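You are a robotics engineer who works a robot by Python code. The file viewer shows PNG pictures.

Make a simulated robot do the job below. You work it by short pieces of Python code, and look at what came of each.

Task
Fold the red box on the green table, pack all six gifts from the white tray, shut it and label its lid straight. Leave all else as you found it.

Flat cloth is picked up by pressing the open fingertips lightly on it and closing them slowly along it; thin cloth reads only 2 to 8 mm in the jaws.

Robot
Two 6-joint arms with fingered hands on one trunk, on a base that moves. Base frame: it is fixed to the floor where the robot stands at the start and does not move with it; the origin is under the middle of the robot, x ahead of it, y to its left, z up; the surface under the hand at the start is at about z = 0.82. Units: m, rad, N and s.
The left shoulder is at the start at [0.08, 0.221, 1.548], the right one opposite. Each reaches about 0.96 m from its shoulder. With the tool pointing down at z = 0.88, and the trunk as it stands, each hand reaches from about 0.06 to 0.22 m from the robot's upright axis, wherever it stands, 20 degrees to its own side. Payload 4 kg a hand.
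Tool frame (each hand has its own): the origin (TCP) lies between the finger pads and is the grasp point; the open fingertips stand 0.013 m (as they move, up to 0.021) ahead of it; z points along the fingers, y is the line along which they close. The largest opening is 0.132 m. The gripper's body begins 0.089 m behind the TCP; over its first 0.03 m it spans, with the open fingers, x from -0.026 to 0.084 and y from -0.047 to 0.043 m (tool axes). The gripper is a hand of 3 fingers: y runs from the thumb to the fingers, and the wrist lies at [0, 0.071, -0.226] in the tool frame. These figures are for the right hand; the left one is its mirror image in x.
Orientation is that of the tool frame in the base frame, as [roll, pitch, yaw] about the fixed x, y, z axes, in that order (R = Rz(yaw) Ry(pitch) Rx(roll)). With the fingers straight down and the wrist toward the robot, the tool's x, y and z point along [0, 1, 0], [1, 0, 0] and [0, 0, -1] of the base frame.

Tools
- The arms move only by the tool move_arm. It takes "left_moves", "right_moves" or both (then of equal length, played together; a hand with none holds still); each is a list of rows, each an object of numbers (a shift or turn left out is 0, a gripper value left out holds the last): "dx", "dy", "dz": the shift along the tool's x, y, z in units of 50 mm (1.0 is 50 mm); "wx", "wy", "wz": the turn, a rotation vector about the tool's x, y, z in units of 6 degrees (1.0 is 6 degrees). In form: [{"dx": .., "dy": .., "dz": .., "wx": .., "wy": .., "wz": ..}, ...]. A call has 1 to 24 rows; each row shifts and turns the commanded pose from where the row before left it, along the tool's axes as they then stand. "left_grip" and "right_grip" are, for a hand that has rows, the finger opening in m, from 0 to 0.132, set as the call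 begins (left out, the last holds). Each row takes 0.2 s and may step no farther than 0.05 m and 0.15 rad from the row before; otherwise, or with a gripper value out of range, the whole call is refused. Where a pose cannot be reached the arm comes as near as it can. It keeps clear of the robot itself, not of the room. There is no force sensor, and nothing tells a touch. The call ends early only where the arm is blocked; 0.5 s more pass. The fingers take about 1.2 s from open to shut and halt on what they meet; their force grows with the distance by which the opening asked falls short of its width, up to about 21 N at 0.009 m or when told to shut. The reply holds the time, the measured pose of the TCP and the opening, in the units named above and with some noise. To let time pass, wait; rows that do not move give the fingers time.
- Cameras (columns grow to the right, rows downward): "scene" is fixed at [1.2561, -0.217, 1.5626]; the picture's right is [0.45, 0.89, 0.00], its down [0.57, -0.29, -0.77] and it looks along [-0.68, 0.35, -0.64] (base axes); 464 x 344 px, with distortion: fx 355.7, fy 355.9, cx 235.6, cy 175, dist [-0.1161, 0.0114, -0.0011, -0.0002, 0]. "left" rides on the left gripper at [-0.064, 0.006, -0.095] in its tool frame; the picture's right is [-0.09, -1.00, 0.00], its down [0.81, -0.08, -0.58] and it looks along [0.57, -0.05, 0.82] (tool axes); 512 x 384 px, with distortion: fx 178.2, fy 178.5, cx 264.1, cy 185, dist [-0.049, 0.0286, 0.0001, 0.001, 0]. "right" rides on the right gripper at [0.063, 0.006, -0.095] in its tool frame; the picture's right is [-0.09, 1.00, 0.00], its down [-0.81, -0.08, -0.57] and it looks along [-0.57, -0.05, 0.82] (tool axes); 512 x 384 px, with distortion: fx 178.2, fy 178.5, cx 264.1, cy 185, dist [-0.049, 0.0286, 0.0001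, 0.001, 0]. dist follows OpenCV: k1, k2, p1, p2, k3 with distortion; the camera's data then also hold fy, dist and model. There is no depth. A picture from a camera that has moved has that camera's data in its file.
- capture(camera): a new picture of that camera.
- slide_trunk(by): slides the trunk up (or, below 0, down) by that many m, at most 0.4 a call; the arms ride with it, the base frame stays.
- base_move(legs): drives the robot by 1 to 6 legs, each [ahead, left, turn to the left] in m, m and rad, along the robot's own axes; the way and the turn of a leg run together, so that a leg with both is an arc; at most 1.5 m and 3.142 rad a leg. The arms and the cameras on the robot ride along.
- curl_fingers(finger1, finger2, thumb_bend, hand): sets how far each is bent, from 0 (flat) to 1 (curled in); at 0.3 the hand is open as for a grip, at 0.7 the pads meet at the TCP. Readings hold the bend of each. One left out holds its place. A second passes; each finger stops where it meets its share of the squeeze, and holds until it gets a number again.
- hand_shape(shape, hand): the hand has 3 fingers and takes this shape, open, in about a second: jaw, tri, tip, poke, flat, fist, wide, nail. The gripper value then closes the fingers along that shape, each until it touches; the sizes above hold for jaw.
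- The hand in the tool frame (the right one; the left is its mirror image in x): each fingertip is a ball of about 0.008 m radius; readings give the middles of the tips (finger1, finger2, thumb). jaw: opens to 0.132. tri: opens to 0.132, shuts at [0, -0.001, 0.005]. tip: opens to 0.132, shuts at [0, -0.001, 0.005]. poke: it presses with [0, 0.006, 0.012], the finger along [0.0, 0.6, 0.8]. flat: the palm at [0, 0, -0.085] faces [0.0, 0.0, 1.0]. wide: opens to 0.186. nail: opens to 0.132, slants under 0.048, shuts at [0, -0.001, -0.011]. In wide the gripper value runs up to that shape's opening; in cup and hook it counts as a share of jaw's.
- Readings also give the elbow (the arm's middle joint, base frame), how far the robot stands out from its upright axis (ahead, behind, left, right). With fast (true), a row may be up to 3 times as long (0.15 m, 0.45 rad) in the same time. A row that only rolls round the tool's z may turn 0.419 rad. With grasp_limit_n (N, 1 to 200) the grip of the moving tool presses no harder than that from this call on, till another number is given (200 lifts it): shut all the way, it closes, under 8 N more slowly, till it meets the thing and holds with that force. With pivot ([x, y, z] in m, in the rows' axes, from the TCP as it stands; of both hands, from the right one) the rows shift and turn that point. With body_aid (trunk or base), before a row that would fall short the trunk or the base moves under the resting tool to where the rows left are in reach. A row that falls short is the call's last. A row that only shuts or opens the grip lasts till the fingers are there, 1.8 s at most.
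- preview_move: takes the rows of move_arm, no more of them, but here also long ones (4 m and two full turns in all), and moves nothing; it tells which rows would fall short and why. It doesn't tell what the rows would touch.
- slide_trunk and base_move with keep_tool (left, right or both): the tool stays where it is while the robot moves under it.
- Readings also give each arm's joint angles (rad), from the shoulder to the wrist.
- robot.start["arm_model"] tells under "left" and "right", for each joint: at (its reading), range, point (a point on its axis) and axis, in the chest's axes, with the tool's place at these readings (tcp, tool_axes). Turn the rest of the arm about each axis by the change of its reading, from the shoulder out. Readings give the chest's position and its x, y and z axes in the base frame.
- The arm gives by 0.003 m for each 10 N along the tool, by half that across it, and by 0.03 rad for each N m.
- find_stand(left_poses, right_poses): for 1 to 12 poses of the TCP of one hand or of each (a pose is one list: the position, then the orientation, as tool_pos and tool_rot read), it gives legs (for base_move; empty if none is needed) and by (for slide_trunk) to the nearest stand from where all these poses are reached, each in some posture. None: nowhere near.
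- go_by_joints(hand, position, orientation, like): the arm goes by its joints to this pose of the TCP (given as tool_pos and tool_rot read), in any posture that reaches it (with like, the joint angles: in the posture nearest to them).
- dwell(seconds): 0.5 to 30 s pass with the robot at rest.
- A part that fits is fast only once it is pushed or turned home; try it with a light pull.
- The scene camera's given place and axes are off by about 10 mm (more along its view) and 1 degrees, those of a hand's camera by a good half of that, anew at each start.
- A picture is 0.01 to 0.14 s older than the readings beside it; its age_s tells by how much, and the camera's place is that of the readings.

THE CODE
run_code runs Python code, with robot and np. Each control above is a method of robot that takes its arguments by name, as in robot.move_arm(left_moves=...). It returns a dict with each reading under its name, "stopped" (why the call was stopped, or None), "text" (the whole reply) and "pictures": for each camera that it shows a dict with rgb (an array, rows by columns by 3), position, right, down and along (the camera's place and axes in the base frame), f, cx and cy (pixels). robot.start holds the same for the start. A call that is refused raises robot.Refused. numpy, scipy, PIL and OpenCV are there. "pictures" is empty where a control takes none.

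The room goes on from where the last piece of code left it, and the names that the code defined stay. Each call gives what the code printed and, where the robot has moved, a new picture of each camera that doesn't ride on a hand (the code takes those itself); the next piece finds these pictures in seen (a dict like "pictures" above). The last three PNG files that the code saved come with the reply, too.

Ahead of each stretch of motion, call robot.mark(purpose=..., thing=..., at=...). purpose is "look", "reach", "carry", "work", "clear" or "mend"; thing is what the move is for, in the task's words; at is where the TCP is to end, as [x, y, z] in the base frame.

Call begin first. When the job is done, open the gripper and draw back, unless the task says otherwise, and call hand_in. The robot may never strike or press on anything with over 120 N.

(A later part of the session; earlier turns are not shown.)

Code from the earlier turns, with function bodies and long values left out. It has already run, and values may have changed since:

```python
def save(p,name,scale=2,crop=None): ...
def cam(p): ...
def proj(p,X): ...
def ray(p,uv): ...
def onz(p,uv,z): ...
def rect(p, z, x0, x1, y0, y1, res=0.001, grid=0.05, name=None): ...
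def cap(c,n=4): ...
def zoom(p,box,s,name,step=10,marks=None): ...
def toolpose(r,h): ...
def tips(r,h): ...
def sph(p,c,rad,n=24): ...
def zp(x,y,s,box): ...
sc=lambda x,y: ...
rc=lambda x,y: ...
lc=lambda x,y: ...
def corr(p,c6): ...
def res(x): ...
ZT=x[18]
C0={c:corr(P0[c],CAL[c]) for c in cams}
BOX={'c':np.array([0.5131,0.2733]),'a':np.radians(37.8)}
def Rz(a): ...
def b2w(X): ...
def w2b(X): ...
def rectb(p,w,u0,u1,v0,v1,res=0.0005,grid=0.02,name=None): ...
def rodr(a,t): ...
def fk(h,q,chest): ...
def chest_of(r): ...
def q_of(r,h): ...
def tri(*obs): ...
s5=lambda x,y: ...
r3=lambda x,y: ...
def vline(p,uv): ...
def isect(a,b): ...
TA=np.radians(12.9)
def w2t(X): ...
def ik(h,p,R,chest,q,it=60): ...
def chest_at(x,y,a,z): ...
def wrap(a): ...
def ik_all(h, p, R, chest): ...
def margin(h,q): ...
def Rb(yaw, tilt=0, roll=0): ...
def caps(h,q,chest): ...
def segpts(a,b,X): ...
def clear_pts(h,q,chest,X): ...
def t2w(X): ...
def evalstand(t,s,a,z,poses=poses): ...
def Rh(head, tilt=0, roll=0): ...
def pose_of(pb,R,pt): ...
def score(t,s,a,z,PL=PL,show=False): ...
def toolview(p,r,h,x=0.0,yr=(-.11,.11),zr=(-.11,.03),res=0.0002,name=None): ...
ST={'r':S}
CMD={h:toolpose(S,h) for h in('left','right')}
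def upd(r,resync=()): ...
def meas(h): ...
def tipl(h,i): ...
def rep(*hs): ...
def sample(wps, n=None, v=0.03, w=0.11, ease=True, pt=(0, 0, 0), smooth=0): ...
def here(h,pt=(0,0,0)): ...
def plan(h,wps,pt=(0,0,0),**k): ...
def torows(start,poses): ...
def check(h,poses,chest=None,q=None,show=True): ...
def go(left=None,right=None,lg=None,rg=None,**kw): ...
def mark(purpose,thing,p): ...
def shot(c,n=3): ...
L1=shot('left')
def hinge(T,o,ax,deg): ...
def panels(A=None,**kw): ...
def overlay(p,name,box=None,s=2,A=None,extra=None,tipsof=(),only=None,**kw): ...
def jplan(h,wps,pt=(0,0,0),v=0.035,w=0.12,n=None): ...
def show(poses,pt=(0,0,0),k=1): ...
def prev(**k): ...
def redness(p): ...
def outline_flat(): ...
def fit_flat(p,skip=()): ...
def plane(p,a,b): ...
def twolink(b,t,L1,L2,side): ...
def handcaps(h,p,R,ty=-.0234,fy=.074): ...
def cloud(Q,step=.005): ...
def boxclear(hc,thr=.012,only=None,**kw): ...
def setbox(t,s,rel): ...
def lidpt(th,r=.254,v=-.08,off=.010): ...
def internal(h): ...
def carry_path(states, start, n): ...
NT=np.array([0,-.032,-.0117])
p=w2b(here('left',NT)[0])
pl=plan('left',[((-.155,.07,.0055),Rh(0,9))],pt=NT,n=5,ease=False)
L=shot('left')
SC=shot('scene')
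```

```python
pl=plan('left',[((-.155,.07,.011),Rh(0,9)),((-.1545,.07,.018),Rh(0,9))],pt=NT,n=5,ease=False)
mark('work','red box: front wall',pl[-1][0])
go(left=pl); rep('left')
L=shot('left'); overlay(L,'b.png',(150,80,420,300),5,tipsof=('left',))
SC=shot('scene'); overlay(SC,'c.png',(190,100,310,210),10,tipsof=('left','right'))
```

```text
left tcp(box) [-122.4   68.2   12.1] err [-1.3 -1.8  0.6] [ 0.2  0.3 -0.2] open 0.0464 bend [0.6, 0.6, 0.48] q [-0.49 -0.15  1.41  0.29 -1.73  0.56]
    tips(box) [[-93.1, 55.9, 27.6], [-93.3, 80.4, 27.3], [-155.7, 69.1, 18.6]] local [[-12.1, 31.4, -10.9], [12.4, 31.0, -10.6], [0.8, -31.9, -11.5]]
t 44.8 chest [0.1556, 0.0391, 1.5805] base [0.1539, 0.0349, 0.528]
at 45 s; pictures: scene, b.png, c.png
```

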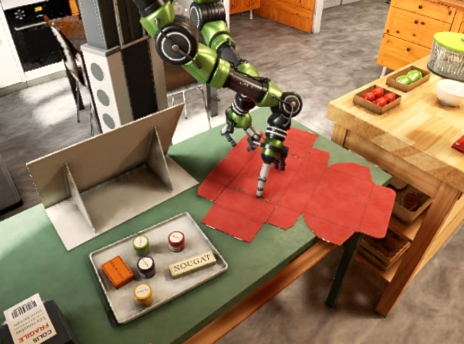

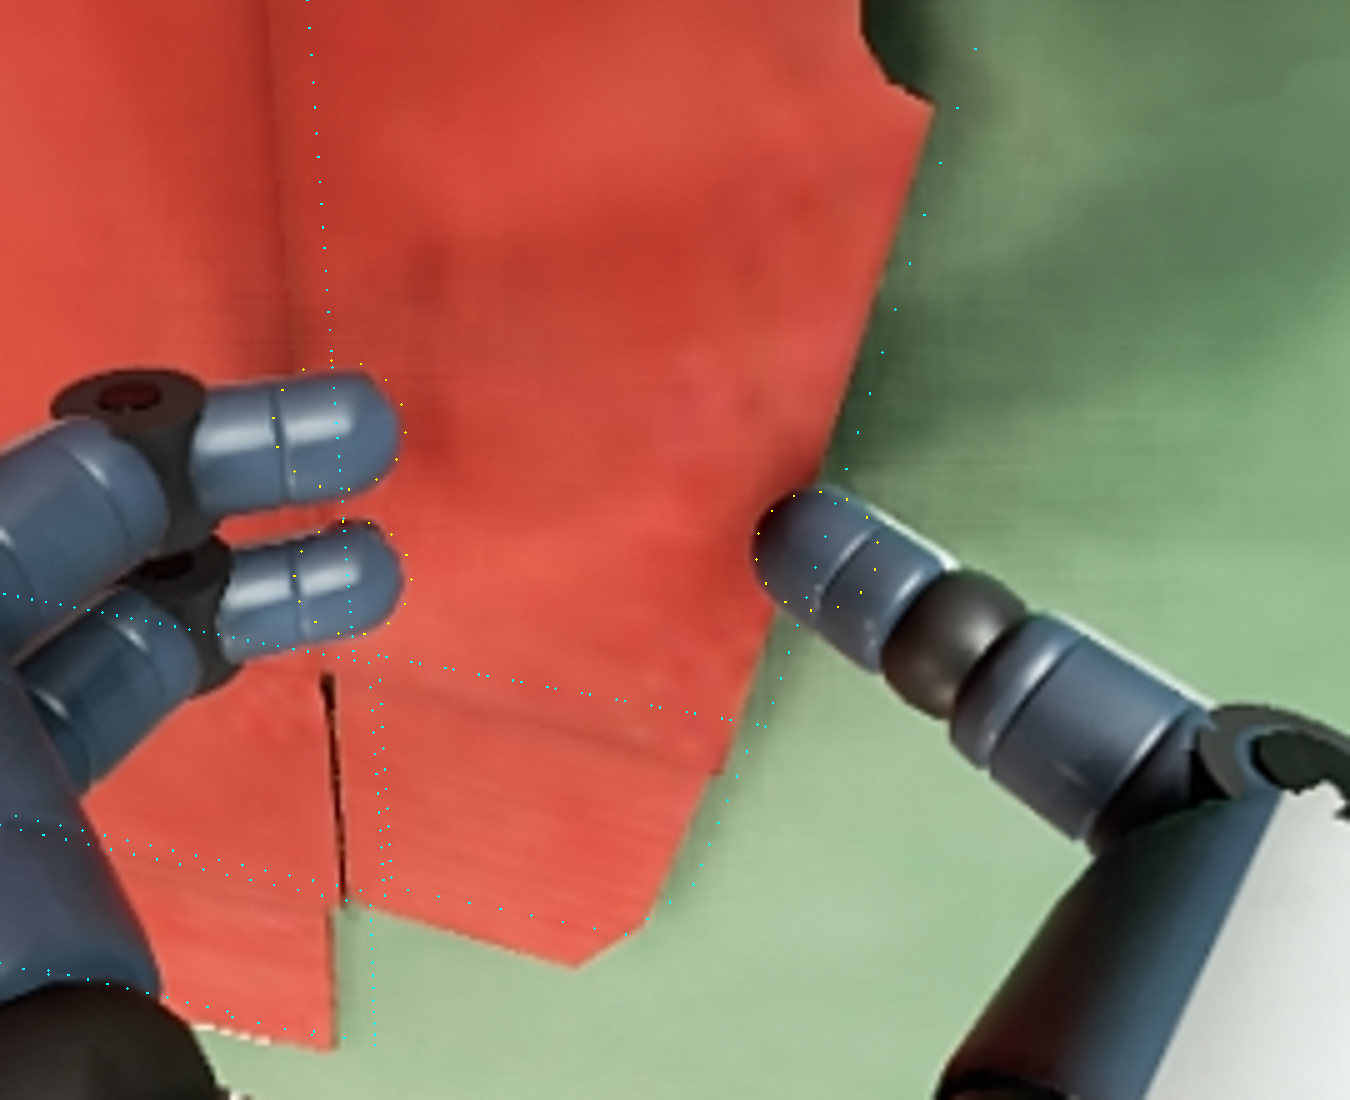

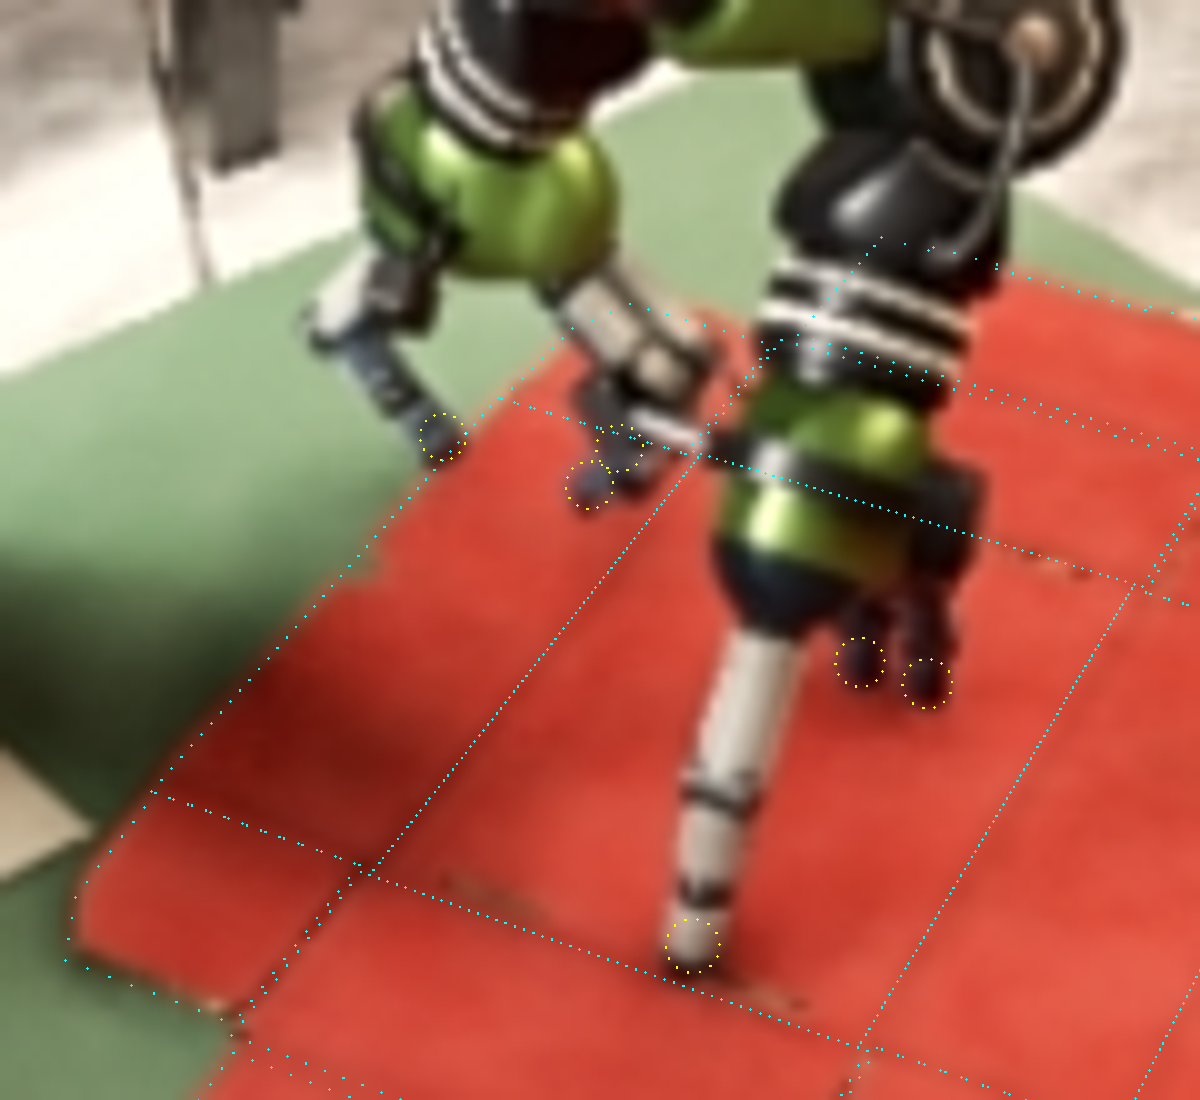

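```python
fit_flat(SC,skip=('F','eFL','eFR')); rep('left')
def segseg(a,b,c,d):
    X=np.linspace(c,d,25); return segpts(a,b,X)
def hand_now(h,pose=None,q=None):
    p,R=pose or meas(h); F=np.array(ST['r'][h+'_fingertips']); hc=handcaps(h,p,R,F[2,1],F[0,1]); ch=chest_of(ST['r'])
    q,_=ik(h,p,R,ch,q_of(ST['r'],h) if q is None else q); _,_,pts,axs=fk(h,q,ch)
    hc['wrist']=(pts[4]-axs[4]*.025,pts[4]+axs[4]*.025,.048); hc['fore']=(pts[2],pts[4],.047); return hc
def hands_clear(pl=None,pr=None):
    n=max(len(pl or[]),len(pr or[])); best=(9,)
    for i in range(n):
        A=hand_now('left',pl[min(i,len(pl)-1)] if pl else None); B=hand_now('right',pr[min(i,len(pr)-1)] if pr else None)
        for ka,(a,b,r) in A.items():
            for kb,(c,d,s) in B.items():
                x=segseg(a,b,c,d)-r-s
                if x<best[0]: best=(round(float(x),3),i,ka,kb)
    print('hands clear',best)
cur=w2b(here('left',NT)[0]); print('cmd ball',cur)
def nook(th,uc,wc,pre):
    a=np.radians(th); r=.0795-pre; return (uc-r*np.cos(a)-.002,cur[1],wc+r*np.sin(a)+.0094-.002*th/90)
uc=cur[0]+.002+.0791-.0015; print(uc)
wps=[(nook(th,uc,.001,min(.0035,.0015+th/30*.002)),Rh(0,9+8*max(0,th-50)/45)) for th in range(10,96,5)]
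pl=plan('left',wps,pt=NT,n=14); check('left',pl); hands_clear(pl[::2]+pl[-1:]); prev(left=pl); show(pl,NT)
```

```text
103 [ 2.74  0.81 -0.82] 2.06
93 [-0.07 -0.2  -0.04] 0.93
88 [-0.01 -0.15 -0.01] 0.61
left tcp(box) [-126.    65.9   12.1] err [-1.3 -1.8  0.6] [ 0.2  0.3 -0.2] open 0.0464 bend [0.6, 0.6, 0.48] q [-0.49 -0.15  1.41  0.29 -1.73  0.56]
    tips(box) [[-96.5, 54.0, 27.6], [-97.2, 78.5, 27.3], [-159.3, 66.2, 18.6]] local [[-12.1, 31.4, -10.9], [12.4, 31.0, -10.6], [0.8, -31.9, -11.5]]
t 44.8 chest [0.1556, 0.0391, 1.5805] base [0.1539, 0.0349, 0.528]
cmd ball [-0.1582  0.0672  0.018 ]
-0.07857535841095603
left 14 rows: ik err 0.0000 margin 0.12 max step 0.03 stand clear 0.147 (row 0) min|q6| 1.74 end q [-0.39 -0.08  1.57  0.19 -1.84  0.5 ]
hands clear (-0.03, 7, 'wrist', 'fore')
left hand would fall short: row 6, 7, 10, 11, 12, 13, 14 (row 6: the arm would meet the other arm; short by 0.007 m and 0.0 rad; no clear posture reaches the last pose from here; it does with the base 0.1 m ahead and 0.0 to the left; it does with the tool turned by [0.157, -0.209, 0.0] rad about the base axes; with body_aid the robot looks for a place from which the rows are in reach)
left 
[[-157, 67, 22], [-155, 67, 30], [-151, 67, 39], [-147, 67, 47], [-142, 67, 55], [-135, 67, 62], [-128, 67, 68], [-121, 67, 73], [-113, 67, 78], [-104, 67, 81], [-95, 67, 83], [-86, 67, 84], [-78, 67, 84], [-74, 67, 84]]
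at 45 s; pictures: scene
```

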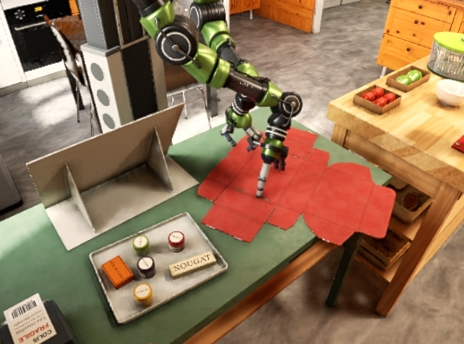

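```python
def lean(th): return Rh(0,9+16*max(0,th-25)/70,-16*max(0,th-15)/80)
wps=[(nook(th,uc,.001,min(.0035,.0015+th/30*.002)),lean(th)) for th in range(10,96,5)]
pl=plan('left',wps,pt=NT,n=14); check('left',pl); hands_clear(pl[::2]+pl[-1:]); prev(left=pl)
```

```text
left 14 rows: ik err 0.0000 margin 0.21 max step 0.04 stand clear 0.147 (row 0) min|q6| 1.66 end q [-0.26 -0.21  1.68  0.3  -1.66  0.19]
hands clear (-0.011, 1, 'wrist', 'fore')
every row is in reach
left
at 45 s; pictures: scene
```

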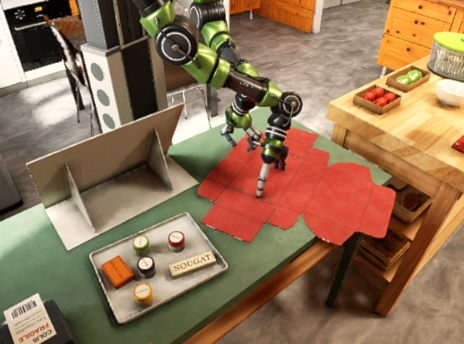

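```python
def lean(th): return Rh(0,9+16*max(0,th-20)/75,-16*min(1,max(0,th-6)/60))
wps=[(nook(th,uc,.001,min(.0035,.0015+th/30*.002)),lean(th)) for th in range(10,96,5)]
pl=plan('left',wps,pt=NT,n=14); hands_clear(pl[:6]+pl[-1:])
mark('work','red box: fold up the front wall',pl[-1][0])
go(left=pl); rep()
L=shot('left'); overlay(L,'b.png',None,2,tipsof=('left',),F=95)
SC=shot('scene'); overlay(SC,'c.png',(180,80,410,260),6,tipsof=('left','right'),F=95)
R=shot('right'); overlay(R,'a.png',None,2,F=95)
```

```text
hands clear (-0.004, 1, 'wrist', 'fore')
left tcp(box) [-40.7  62.4  89.1] err [-0.5 -1.6  1.8] [-0.1 -0.2 -0.1] open 0.0471 bend [0.6, 0.6, 0.48] q [-0.28 -0.22  1.7   0.3  -1.66  0.21]
    tips(box) [[-18.2, 53.7, 115.0], [-15.5, 77.2, 108.4], [-74.2, 66.4, 85.3]] local [[-12.1, 31.4, -10.9], [12.4, 31.0, -10.6], [0.8, -31.9, -11.5]]
right tcp(box) [ 23.8 -41.8  14.4] err [0.8 0.4 4.4] [ 0.1 -0.3 -0.1] open 0.1308 bend [0.3, 0.3, 0.3] q [-0.62  0.4   0.7  -0.58 -1.52 -0.85]
    tips(box) [[14.4, 32.4, 9.3], [37.7, 31.7, 9.4], [23.0, -116.5, 10.2]] local [[11.1, 73.9, 5.2], [-12.2, 73.7, 5.2], [-0.8, -74.7, 4.1]]
t 48.1 chest [0.1549, 0.0395, 1.5802] base [0.1539, 0.0349, 0.528]
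at 48 s; pictures: scene, b.png, c.png, a.png
```

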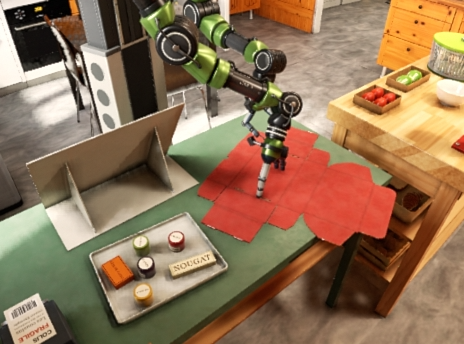

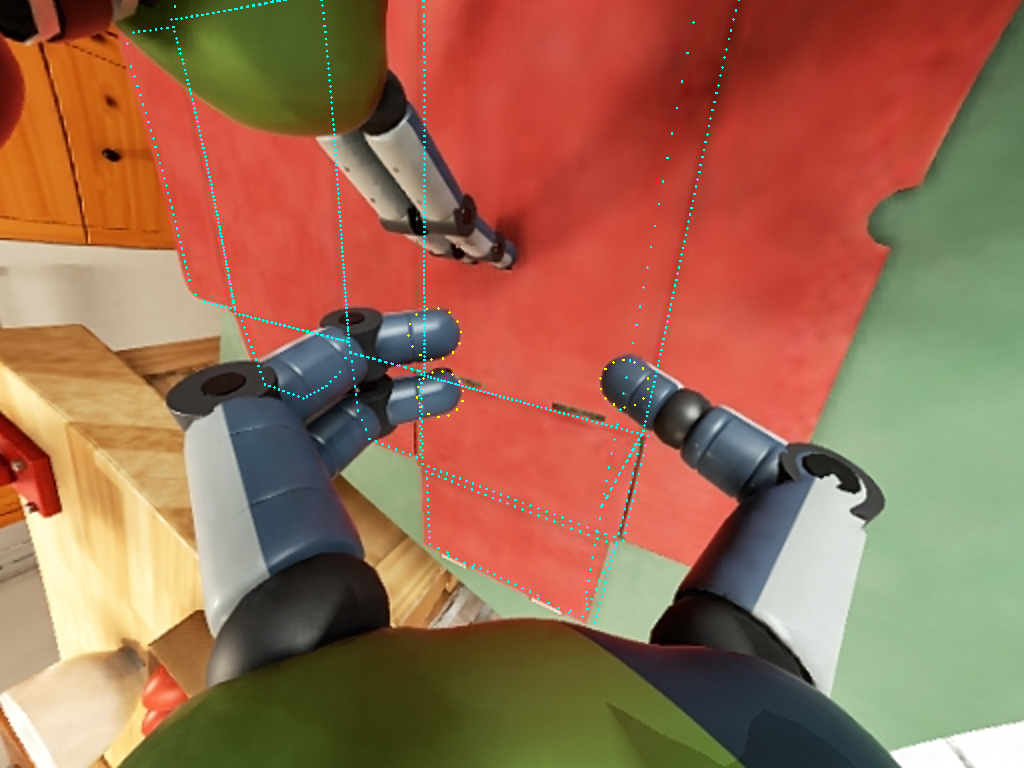

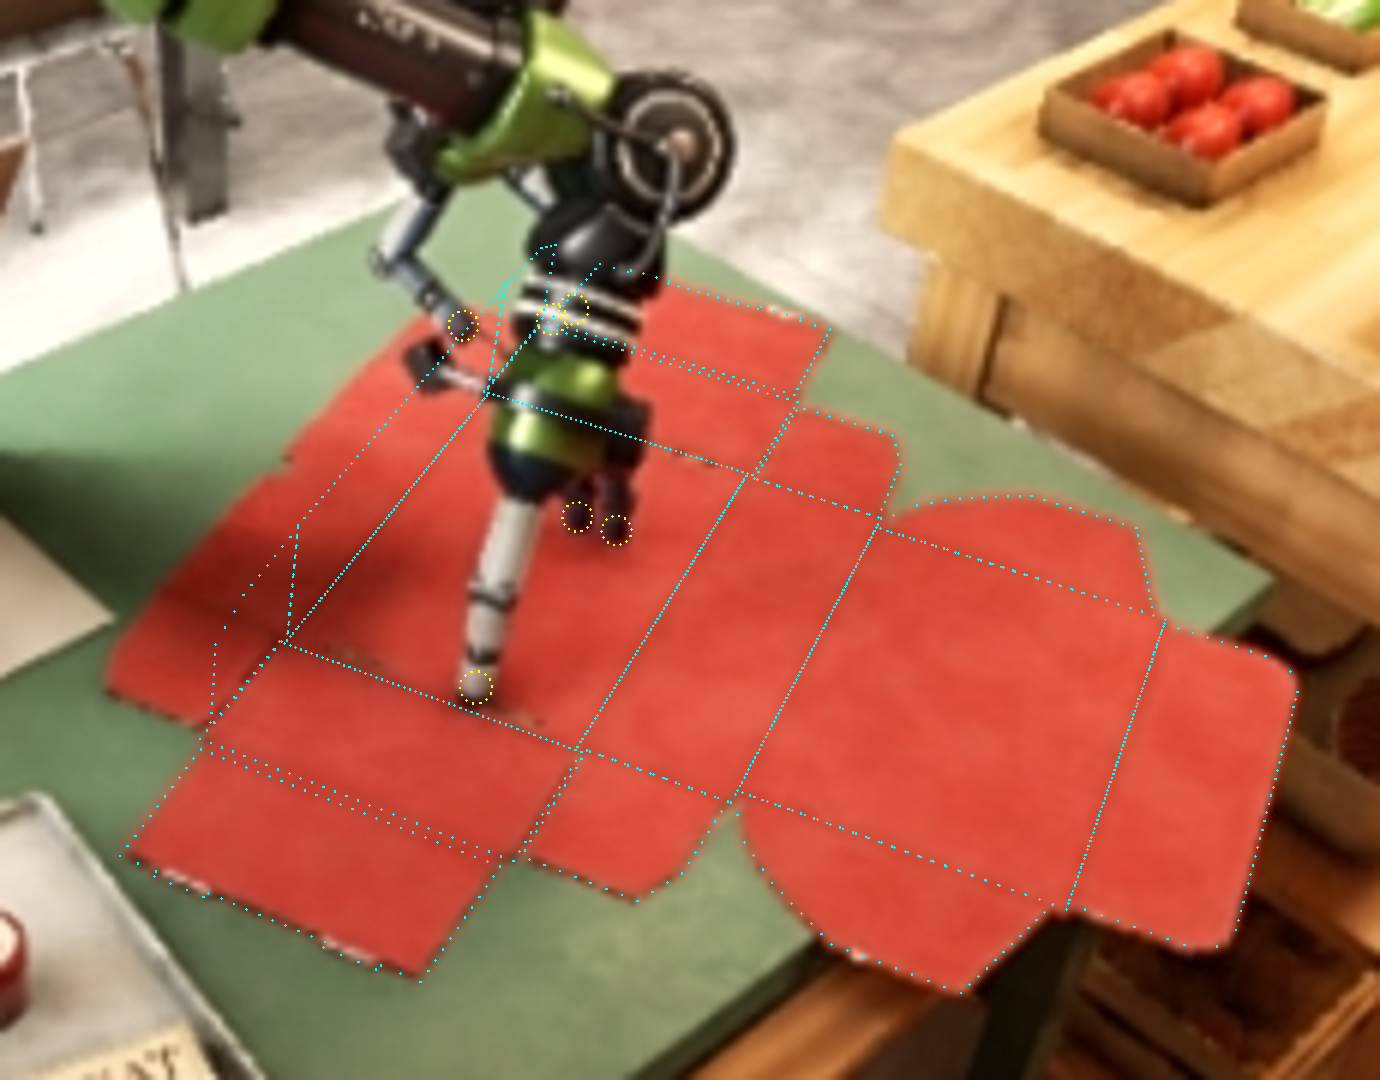

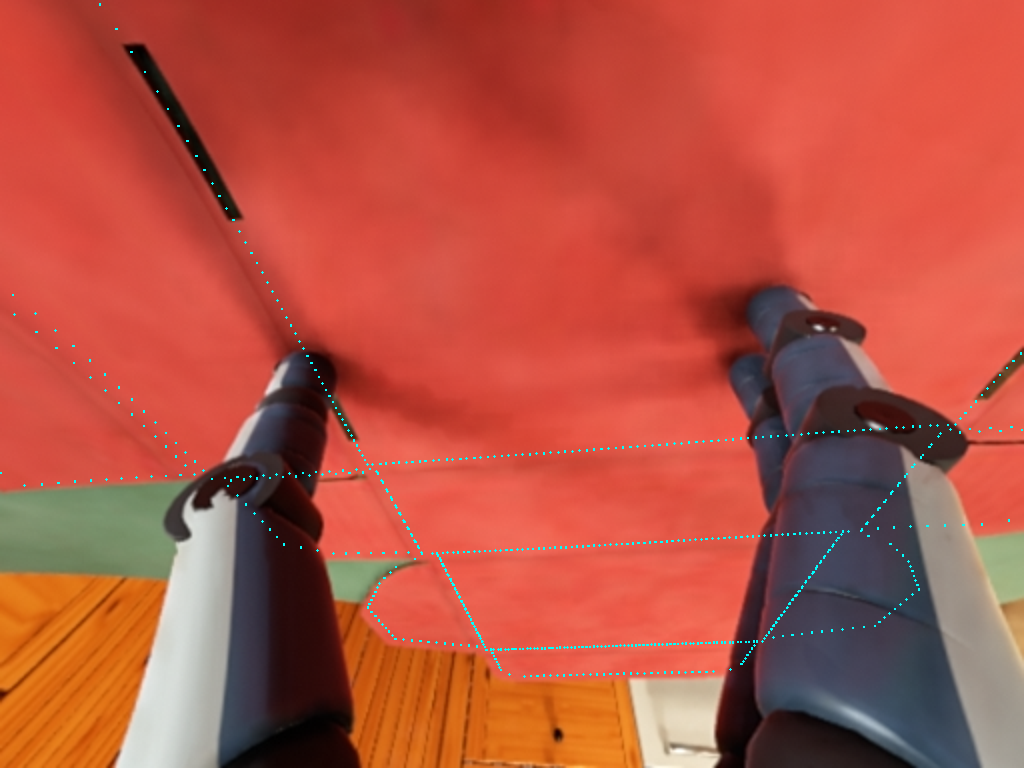

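```python
def edge_pts(p,segs,rng=6,step=.006,thr=(.55,.35)):
    pass
def wallang(p,uv,uc=-.081,r=.0795):
    # angle of a point on the front wall's free edge
    c,d=ray(p,uv); c=w2b(c); d=d@Rz(BOX['a']); out=[]
    for dd in d:
        a=dd[0]**2+dd[2]**2;b=2*((c[0]-uc)*dd[0]+(c[2]-.001)*dd[2]);cc=(c[0]-uc)**2+(c[2]-.001)**2-r*r
        for t in np.roots([a,b,cc]):
            X=c+t.real*dd; out.append((round(float(np.degrees(np.arctan2(X[2]-.001,-(X[0]-uc)))),1),round(X[1]*1000)))
    return out
print(wallang(L,[(921/2,186/2),(890/2,247/2),(820/2,420/2)]))
print(wallang(SC,[zp(283,459,6,(180,80)),zp(250,483,6,(180,80))]))
overlay(L,'b.png',(280,0,512,330),4,F=0)
overlay(SC,'c.png',(190,120,270,215),12,F=0)
```

```text
[(2.6, -10), (37.8, -2), (0.5, 12), (39.4, 15), (1.3, 92), (38.7, 76)]
[(-3.8, 16), (69.1, -74), (2.3, -21), (63.5, -96)]
at 48 s; pictures: b.png, c.png
```

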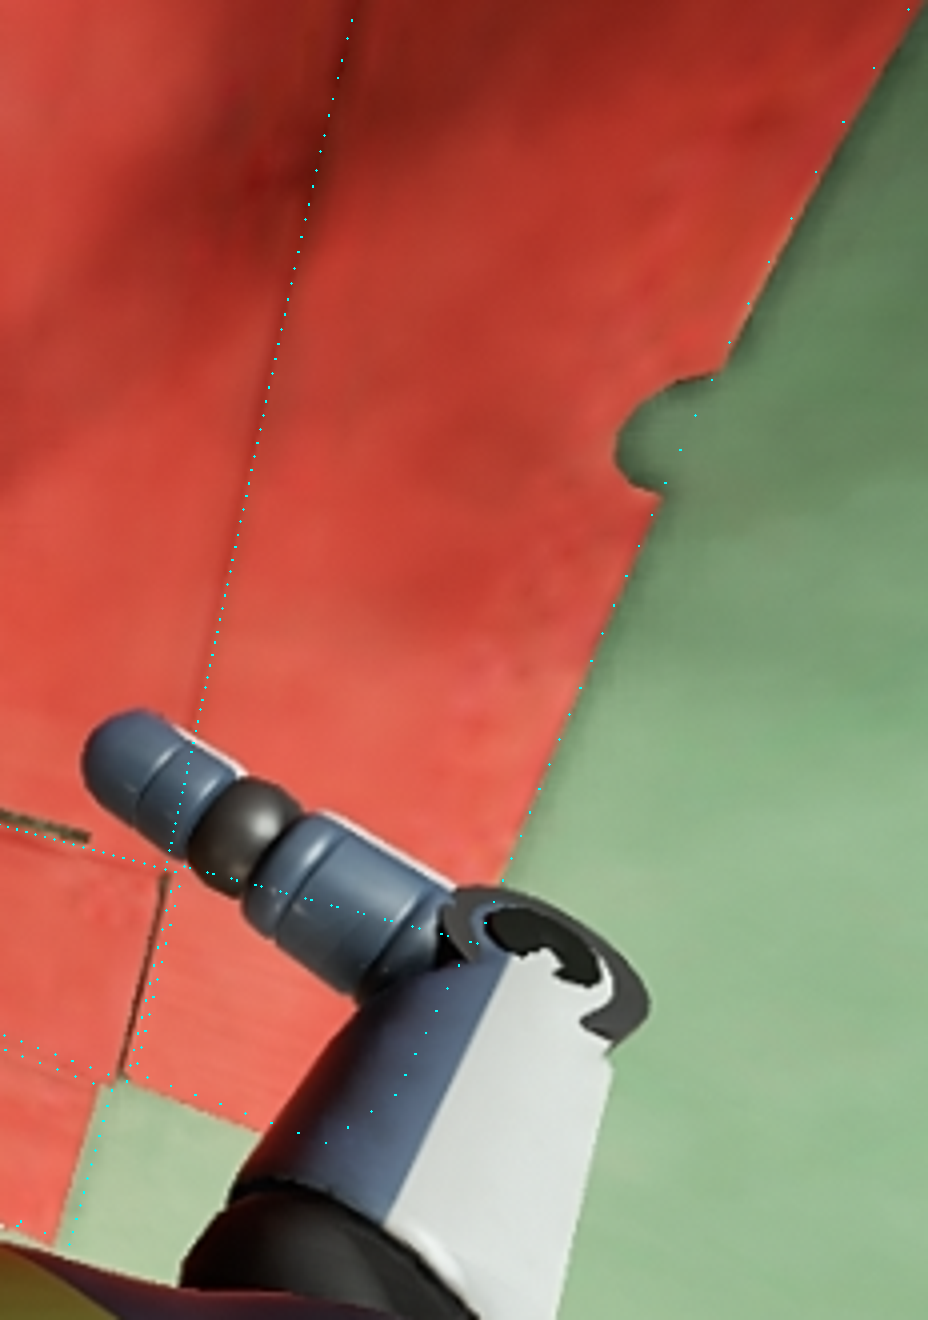

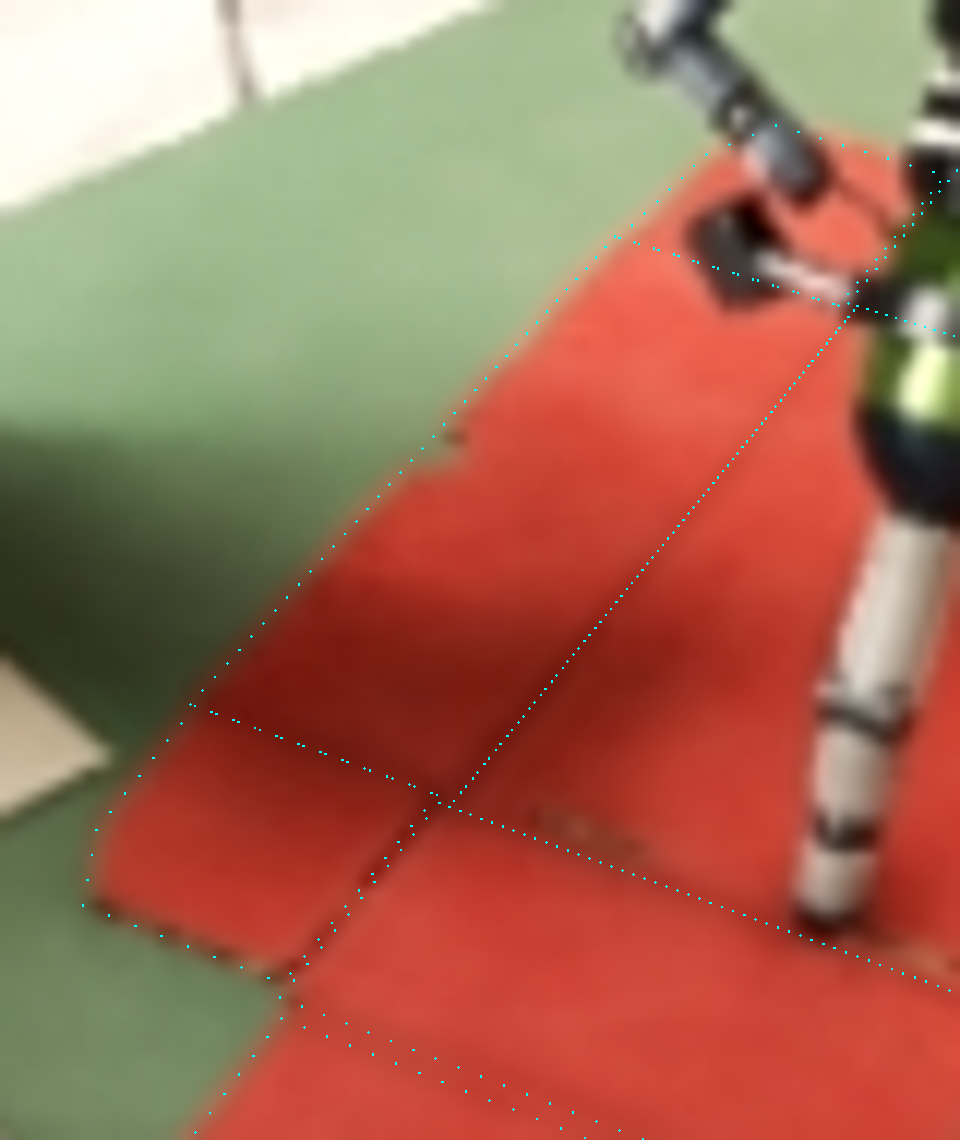

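```python
VF=.10
def nook(th,uc=-.0797,wc=.001,v=VF,pre=None):
    a=np.radians(th); pre=np.interp(th,[0,5,30,60,130],[.0065,.0055,.007,.008,.008]) if pre is None else pre
    r=.0795-pre; return (uc-r*np.cos(a)-.002,v,wc+r*np.sin(a)+.0094-.002*th/90)
def lean(th): return Rh(0,9+14*max(0,th-40)/55,-8*max(0,th-55)/40)
pa=plan('left',[((-.13,.09,.06),Rh(0,14,-4)),((-.172,VF,.03),Rh(0,9)),((-.174,VF,.0055),Rh(0,9))],pt=NT,smooth=1); check('left',pa); hands_clear(pa[::2])
old=CMD['left']; CMD['left']=pa[-1]
pb=plan('left',[((-.1545,VF,.0055),Rh(0,9))],pt=NT,n=5,ease=False); CMD['left']=pb[-1]
pc=plan('left',[((-.1545,VF,.011),Rh(0,9))]+[(nook(th),lean(th)) for th in range(5,96,5)],pt=NT,n=18); hands_clear(pc[::2]+pc[-1:]); show(pc,NT)
CMD['left']=old; prev(left=pa+pc[::2]+pc[-1:])
```

```text
left 7 rows: ik err 0.0000 margin 0.22 max step 0.08 stand clear 0.167 (row 5) min|q6| 1.68 end q [-0.4  -0.2   1.42  0.25 -1.7   0.46]
hands clear (0.013, 1, 'wrist', 'fore')
hands clear (0.001, 3, 'wrist', 'fore')
[[-154, 100, 9], [-155, 100, 16], [-154, 100, 24], [-151, 100, 32], [-148, 100, 40], [-144, 100, 47], [-139, 100, 53], [-134, 100, 59], [-128, 100, 64], [-122, 100, 68], [-116, 100, 72], [-110, 100, 74], [-104, 100, 77], [-97, 100, 78], [-91, 100, 79], [-84, 100, 80], [-78, 100, 80], [-75, 100, 80]]
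every row is in reach
left
at 48 s; pictures: scene
```

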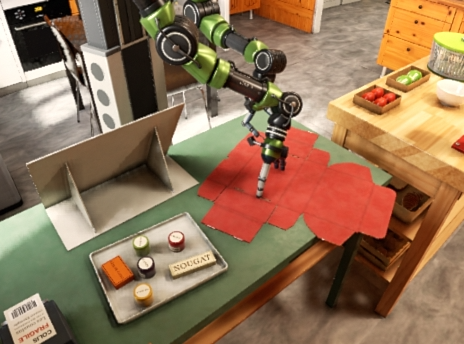

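```python
mark('mend','red box: front wall slipped off, get under it again',pb[-1][0])
go(left=pa+pb,right=[CMD['right']]*3+[(CMD['right'][0]-[0,0,.0035],CMD['right'][1])]); rep()
mark('work','red box: fold up the front wall',pc[-1][0])
go(left=pc[:5]); rep()
L=shot('left'); overlay(L,'b.png',(150,0,450,330),4,tipsof=('left',),F=23)
SC=shot('scene'); overlay(SC,'c.png',(180,80,410,260),6,tipsof=('left','right'),F=23)
```

```text
left tcp(box) [-126.3   98.4    4.9] err [-5.2 -1.6  5.9] [0.1 1.1 0. ] open 0.048 bend [0.6, 0.6, 0.48] q [-0.38 -0.17  1.41  0.24 -1.74  0.45]
    tips(box) [[-96.7, 86.3, 20.0], [-97.0, 110.8, 19.7], [-161.7, 98.0, 11.0]] local [[-12.1, 31.4, -10.9], [12.4, 31.0, -10.6], [-0.4, -34.2, -10.9]]
right tcp(box) [ 25.  -42.7  13.9] err [ 2.  -0.6  7.4] [ 0.3 -0.5 -0.3] open 0.1315 bend [0.3, 0.3, 0.3] q [-0.62  0.41  0.69 -0.58 -1.52 -0.85]
    tips(box) [[15.9, 31.5, 9.0], [39.1, 31.0, 8.3], [23.9, -117.4, 9.4]] local [[11.1, 73.9, 5.2], [-12.1, 74.0, 6.1], [-0.8, -74.7, 4.1]]
t 51.1 chest [0.1543, 0.0351, 1.58] base [0.1539, 0.0348, 0.528]
left tcp(box) [-111.9   99.7   34.4] err [ 2.7 -0.3  1.2] [-0.  0.  0.] open 0.0465 bend [0.6, 0.6, 0.48] q [-0.37 -0.18  1.52  0.23 -1.82  0.46]
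    tips(box) [[-82.6, 87.6, 50.1], [-83.0, 112.1, 49.7], [-145.7, 99.2, 41.2]] local [[-12.1, 31.4, -10.9], [12.4, 31.0, -10.6], [-0.5, -32.3, -12.0]]
right tcp(box) [ 24.8 -43.4  14.1] err [ 1.9 -1.3  7.6] [ 0.1 -0.2 -0.5] open 0.1316 bend [0.3, 0.3, 0.29] q [-0.62  0.41  0.68 -0.58 -1.52 -0.85]
    tips(box) [[15.8, 30.7, 9.0], [38.3, 30.1, 10.2], [23.6, -118.1, 9.9]] local [[11.1, 73.9, 5.2], [-11.4, 73.9, 4.1], [-0.8, -74.7, 4.1]]
t 53.5 chest [0.1549, 0.039, 1.5796] base [0.1539, 0.0348, 0.528]
at 54 s; pictures: scene, b.png, c.png
```

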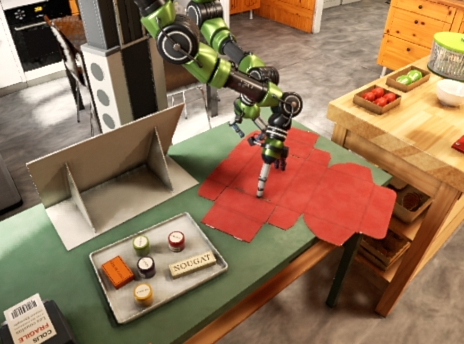

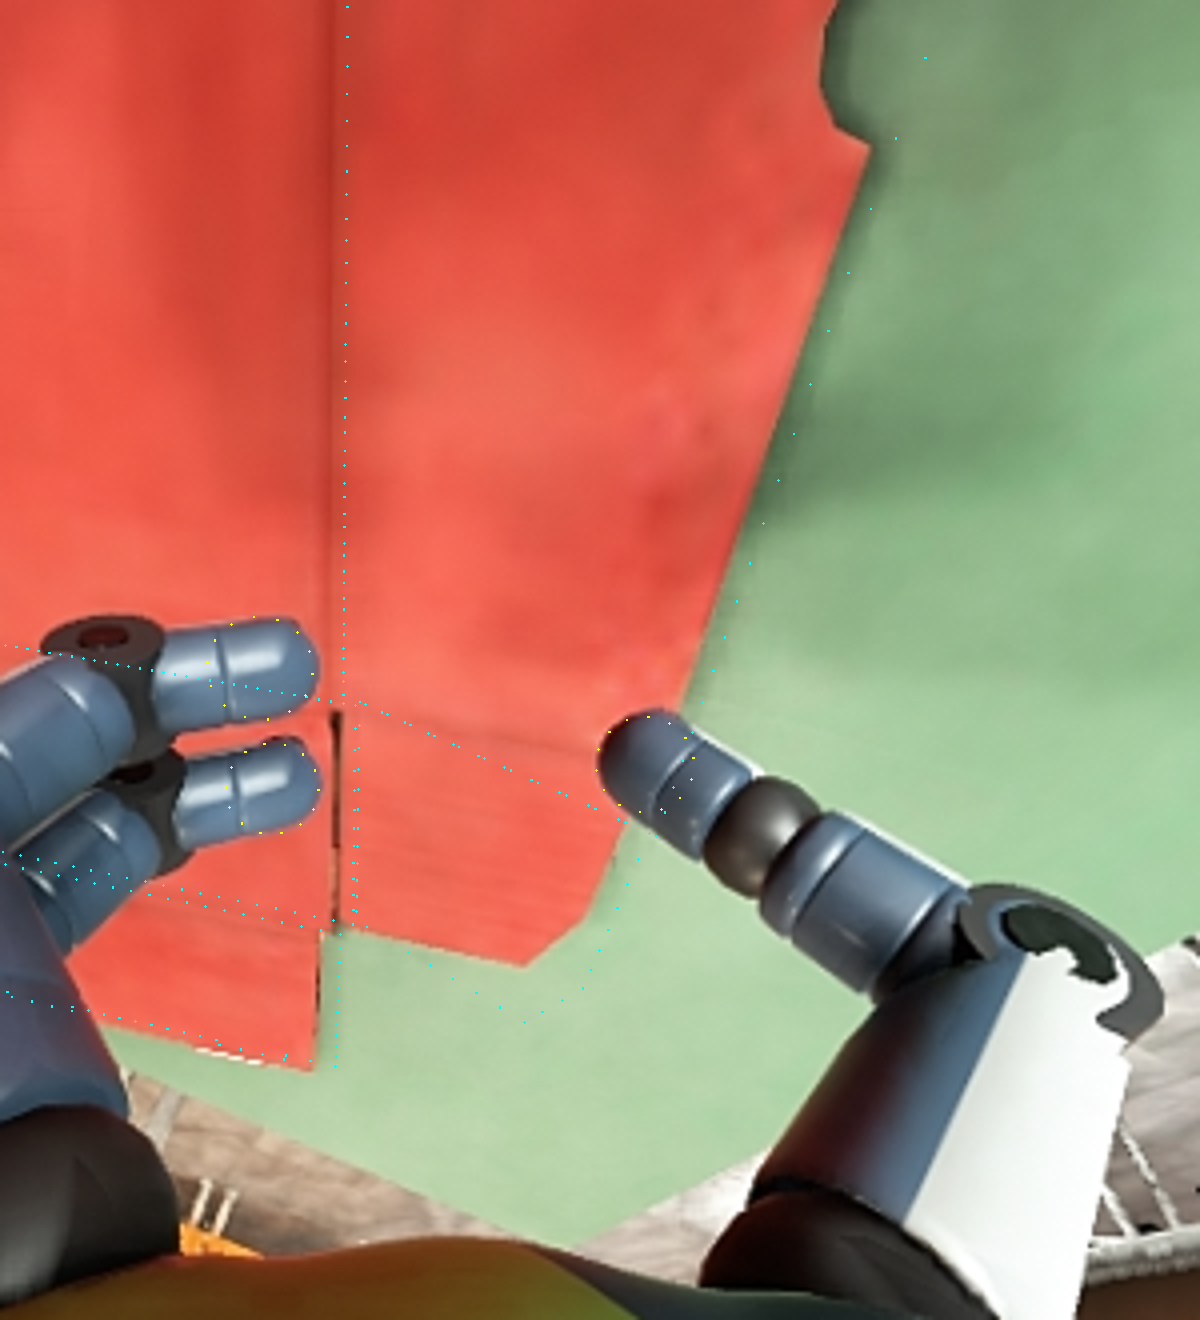

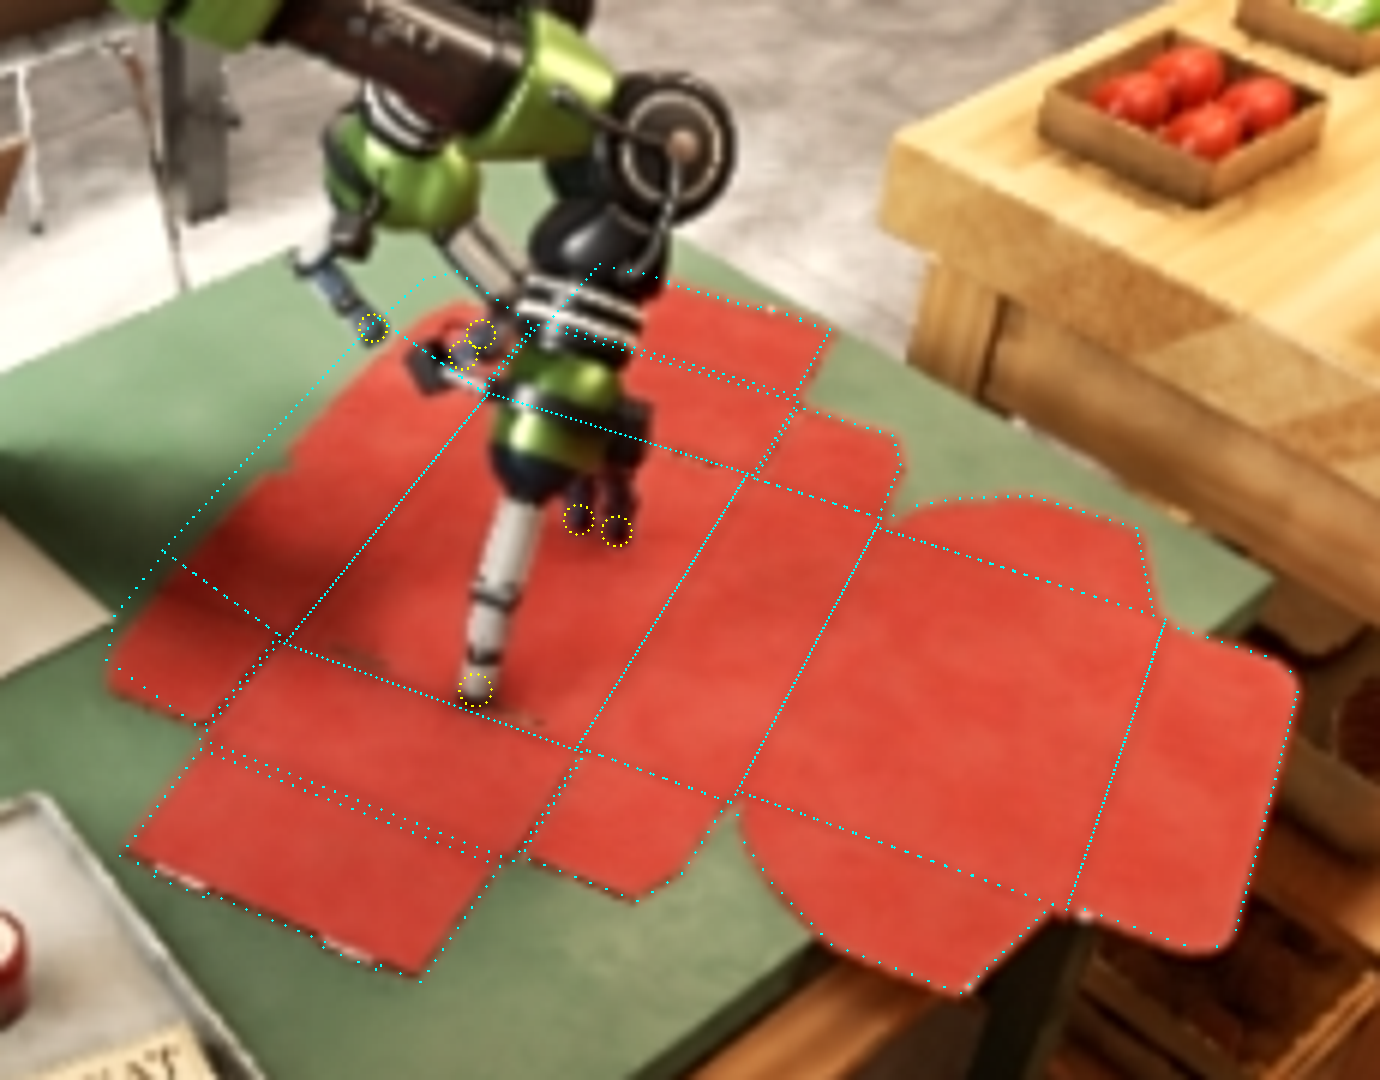

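```python
Xc=t2w([0.4975,0.536,0.912])
zoom(SC,(315,90,375,160),14,'a.png',10,proj(SC,np.array([[Xc[0],Xc[1],z] for z in(.912,.85,.84,.83,.82)])))
zoom(C0['left'],(230,130,340,260),8,'b.png',10,proj(C0['left'],np.array([[Xc[0],Xc[1],z] for z in(.912,.85,.84,.83,.82)])))
print(w2t(tri((SC,zp(882,226,6,(180,80))),(C0['left'],(306,205)))[0]))
pl_=[plane(SC,(345.5,128),(463.5,193)),plane(L1,(22,92),(115,180)),plane(C0['left'],(175,216),(303,205))]
for t in(.5,.8):
    A=np.array([n for n,_ in pl_]+[t2w([1,0,0])]); b=np.array([d for _,d in pl_]+[t]); X=np.linalg.lstsq(A,b,rcond=None)[0]; print('edge',w2t(X),A@X-b)
```

```text
[0.498  0.5414 0.8435]
edge [0.5    0.5377 0.8452] [-0.0012 -0.0005 -0.0007  0.    ]
edge [0.8    0.5337 0.8472] [-0.0007 -0.0003 -0.0004  0.    ]
at 54 s; pictures: a.png, b.png
```

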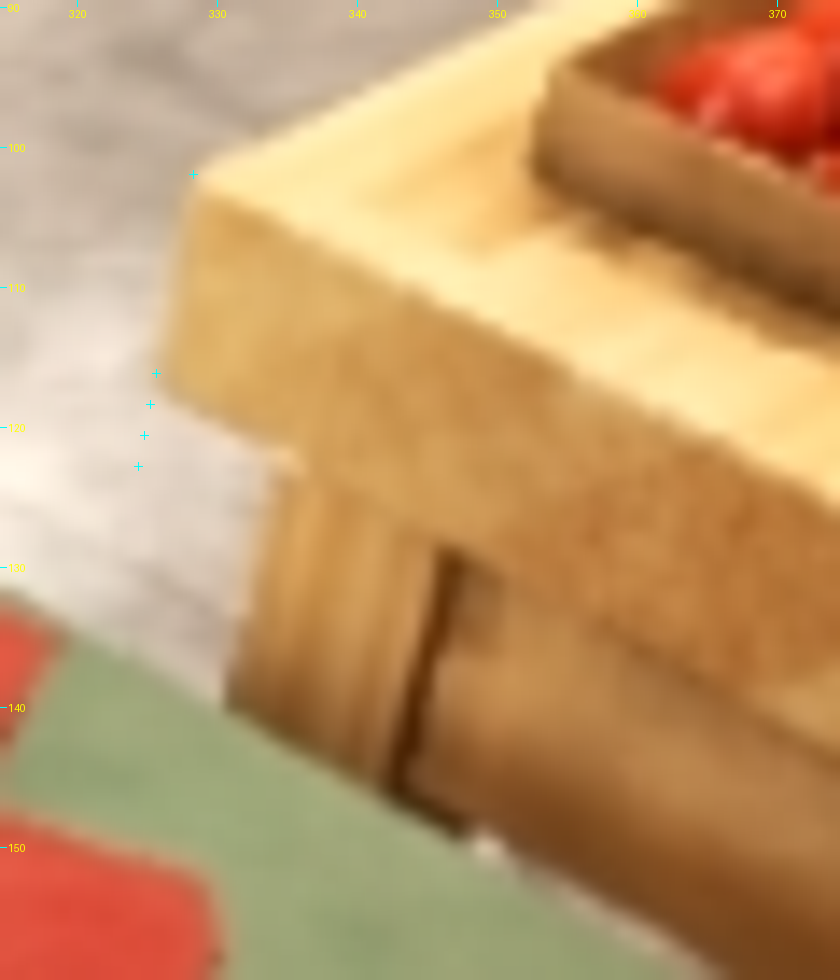

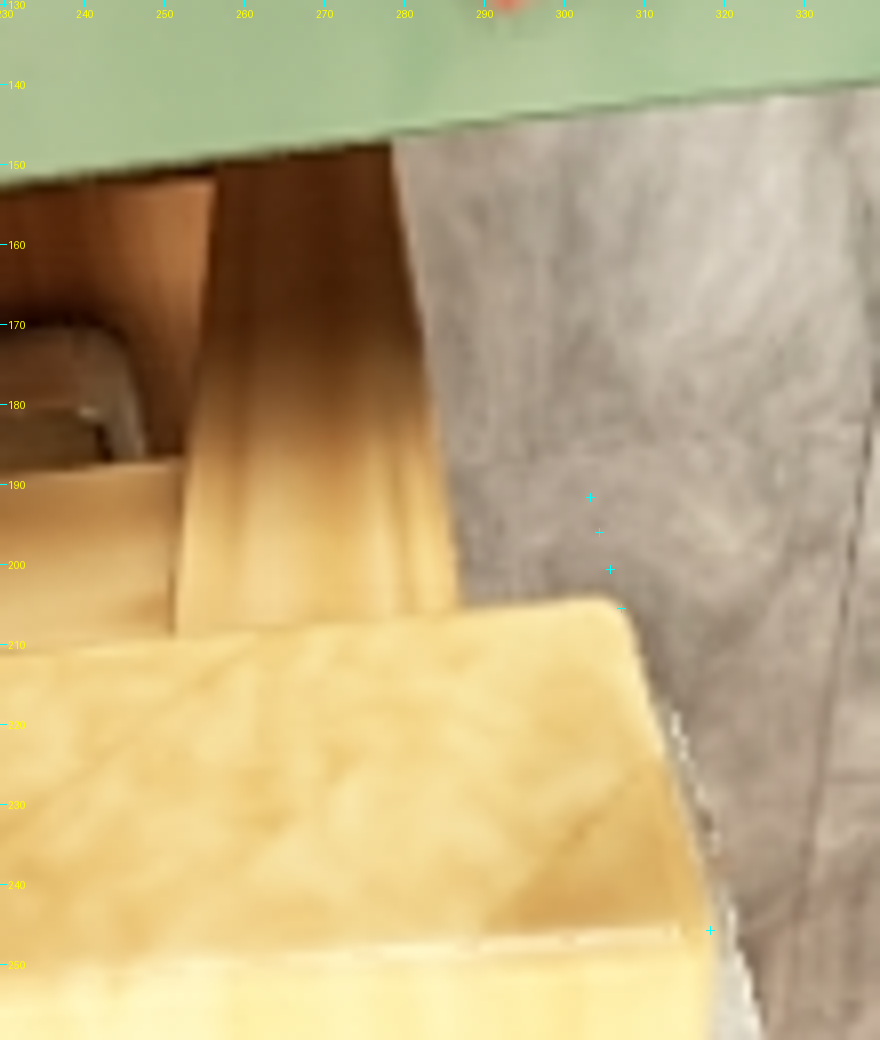

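```python
SC=shot('scene'); fit_flat(SC); print(w2t(np.r_[BOX['c'],0]),np.degrees(BOX['a']-TA))
def se2(x,y,a): return np.array([[np.cos(a),-np.sin(a),x],[np.sin(a),np.cos(a),y],[0,0,1]])
def boxT(): return se2(*BOX['c'],BOX['a'])
def tT(t,s,rel): X=t2w([t,s,0]); return se2(X[0],X[1],TA+np.radians(rel))
def legs_for(Ts):
    Rb_=se2(*ST['r']['robot x, y, heading']); K=np.linalg.inv(boxT())@Rb_; out=[]
    for T in Ts:
        Rn=T@K; D=np.linalg.inv(Rb_)@Rn; a=np.arctan2(D[1,0],D[0,0]); v=se2(0,0,-a/2)[:2,:2]@D[:2,2]*(1 if abs(a)<1e-6 else (a/2)/np.sin(a/2))
        out.append([round(float(x),4) for x in(v[0],v[1],a)]); Rb_=Rn
    return out,Rb_
def ride(legs,**k):
    b0=se2(*ST['r']['robot x, y, heading']); r=robot.base_move(legs=legs,**k); upd(r); D=se2(*r['robot x, y, heading'])@np.linalg.inv(b0); a=np.arctan2(D[1,0],D[0,0])
    for h in CMD:
        if k.get('keep_tool') not in(h,'both'): CMD[h]=(Rz(a)@CMD[h][0]+[D[0,2],D[1,2],0],Rz(a)@CMD[h][1])
    return D
def movebox(D): T=D@boxT(); BOX['c']=T[:2,2].copy(); BOX['a']=np.arctan2(T[1,0],T[0,0])
print('plate corner',w2b([.472,.061,ZT]))
mark('carry','red box: slide the blank to the near edge',CMD['right'][0]+Rz(BOX['a'])@[0,.07,0])
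go(right=[(CMD['right'][0]+[0,0,.003],CMD['right'][1])])
lg_,_=legs_for([boxT()@se2(0,.07,0)]); print(lg_)
D=ride(lg_); movebox(D); rep()
SC=shot('scene'); overlay(SC,'c.png',(180,70,420,260),5,tipsof=('left','right'))
```

```text
157 [ 1.8  1.1 -0.6] 1.98
147 [-0.02 -0.08 -0.03] 0.97
128 [-0.03 -0.17 -0.  ] 0.57
[0.5726 0.1575 0.    ] 21.553215706397364
plate corner [-0.1667 -0.1529  0.    ]
[[-0.0051, 0.0698, 0.0]]
left tcp(box) [-116.3   93.5   34. ] err [ 1.2 -4.3  0.8] [0.1 0.  0. ] open 0.0465 bend [0.6, 0.6, 0.48] q [-0.37 -0.18  1.52  0.23 -1.82  0.46]
    tips(box) [[-86.9, 81.8, 49.7], [-87.5, 106.3, 49.3], [-150.1, 92.6, 40.8]] local [[-12.1, 31.4, -10.9], [12.4, 31.0, -10.6], [-0.5, -32.3, -12.0]]
right tcp(box) [ 22.  -46.2  17. ] err [ 0.3 -3.5  7.5] [ 0.1 -0.2  0. ] open 0.1311 bend [0.31, 0.3, 0.3] q [-0.62  0.4   0.7  -0.58 -1.52 -0.85]
    tips(box) [[11.2, 27.2, 12.6], [34.4, 27.1, 11.5], [21.5, -119.0, 12.0]] local [[11.4, 73.3, 4.6], [-11.8, 73.4, 5.7], [-0.1, -72.8, 4.8]]
t 56.1 chest [0.1142, 0.0964, 1.5796] base [0.1121, 0.0969, 0.528]
at 56 s; pictures: scene, c.png
```

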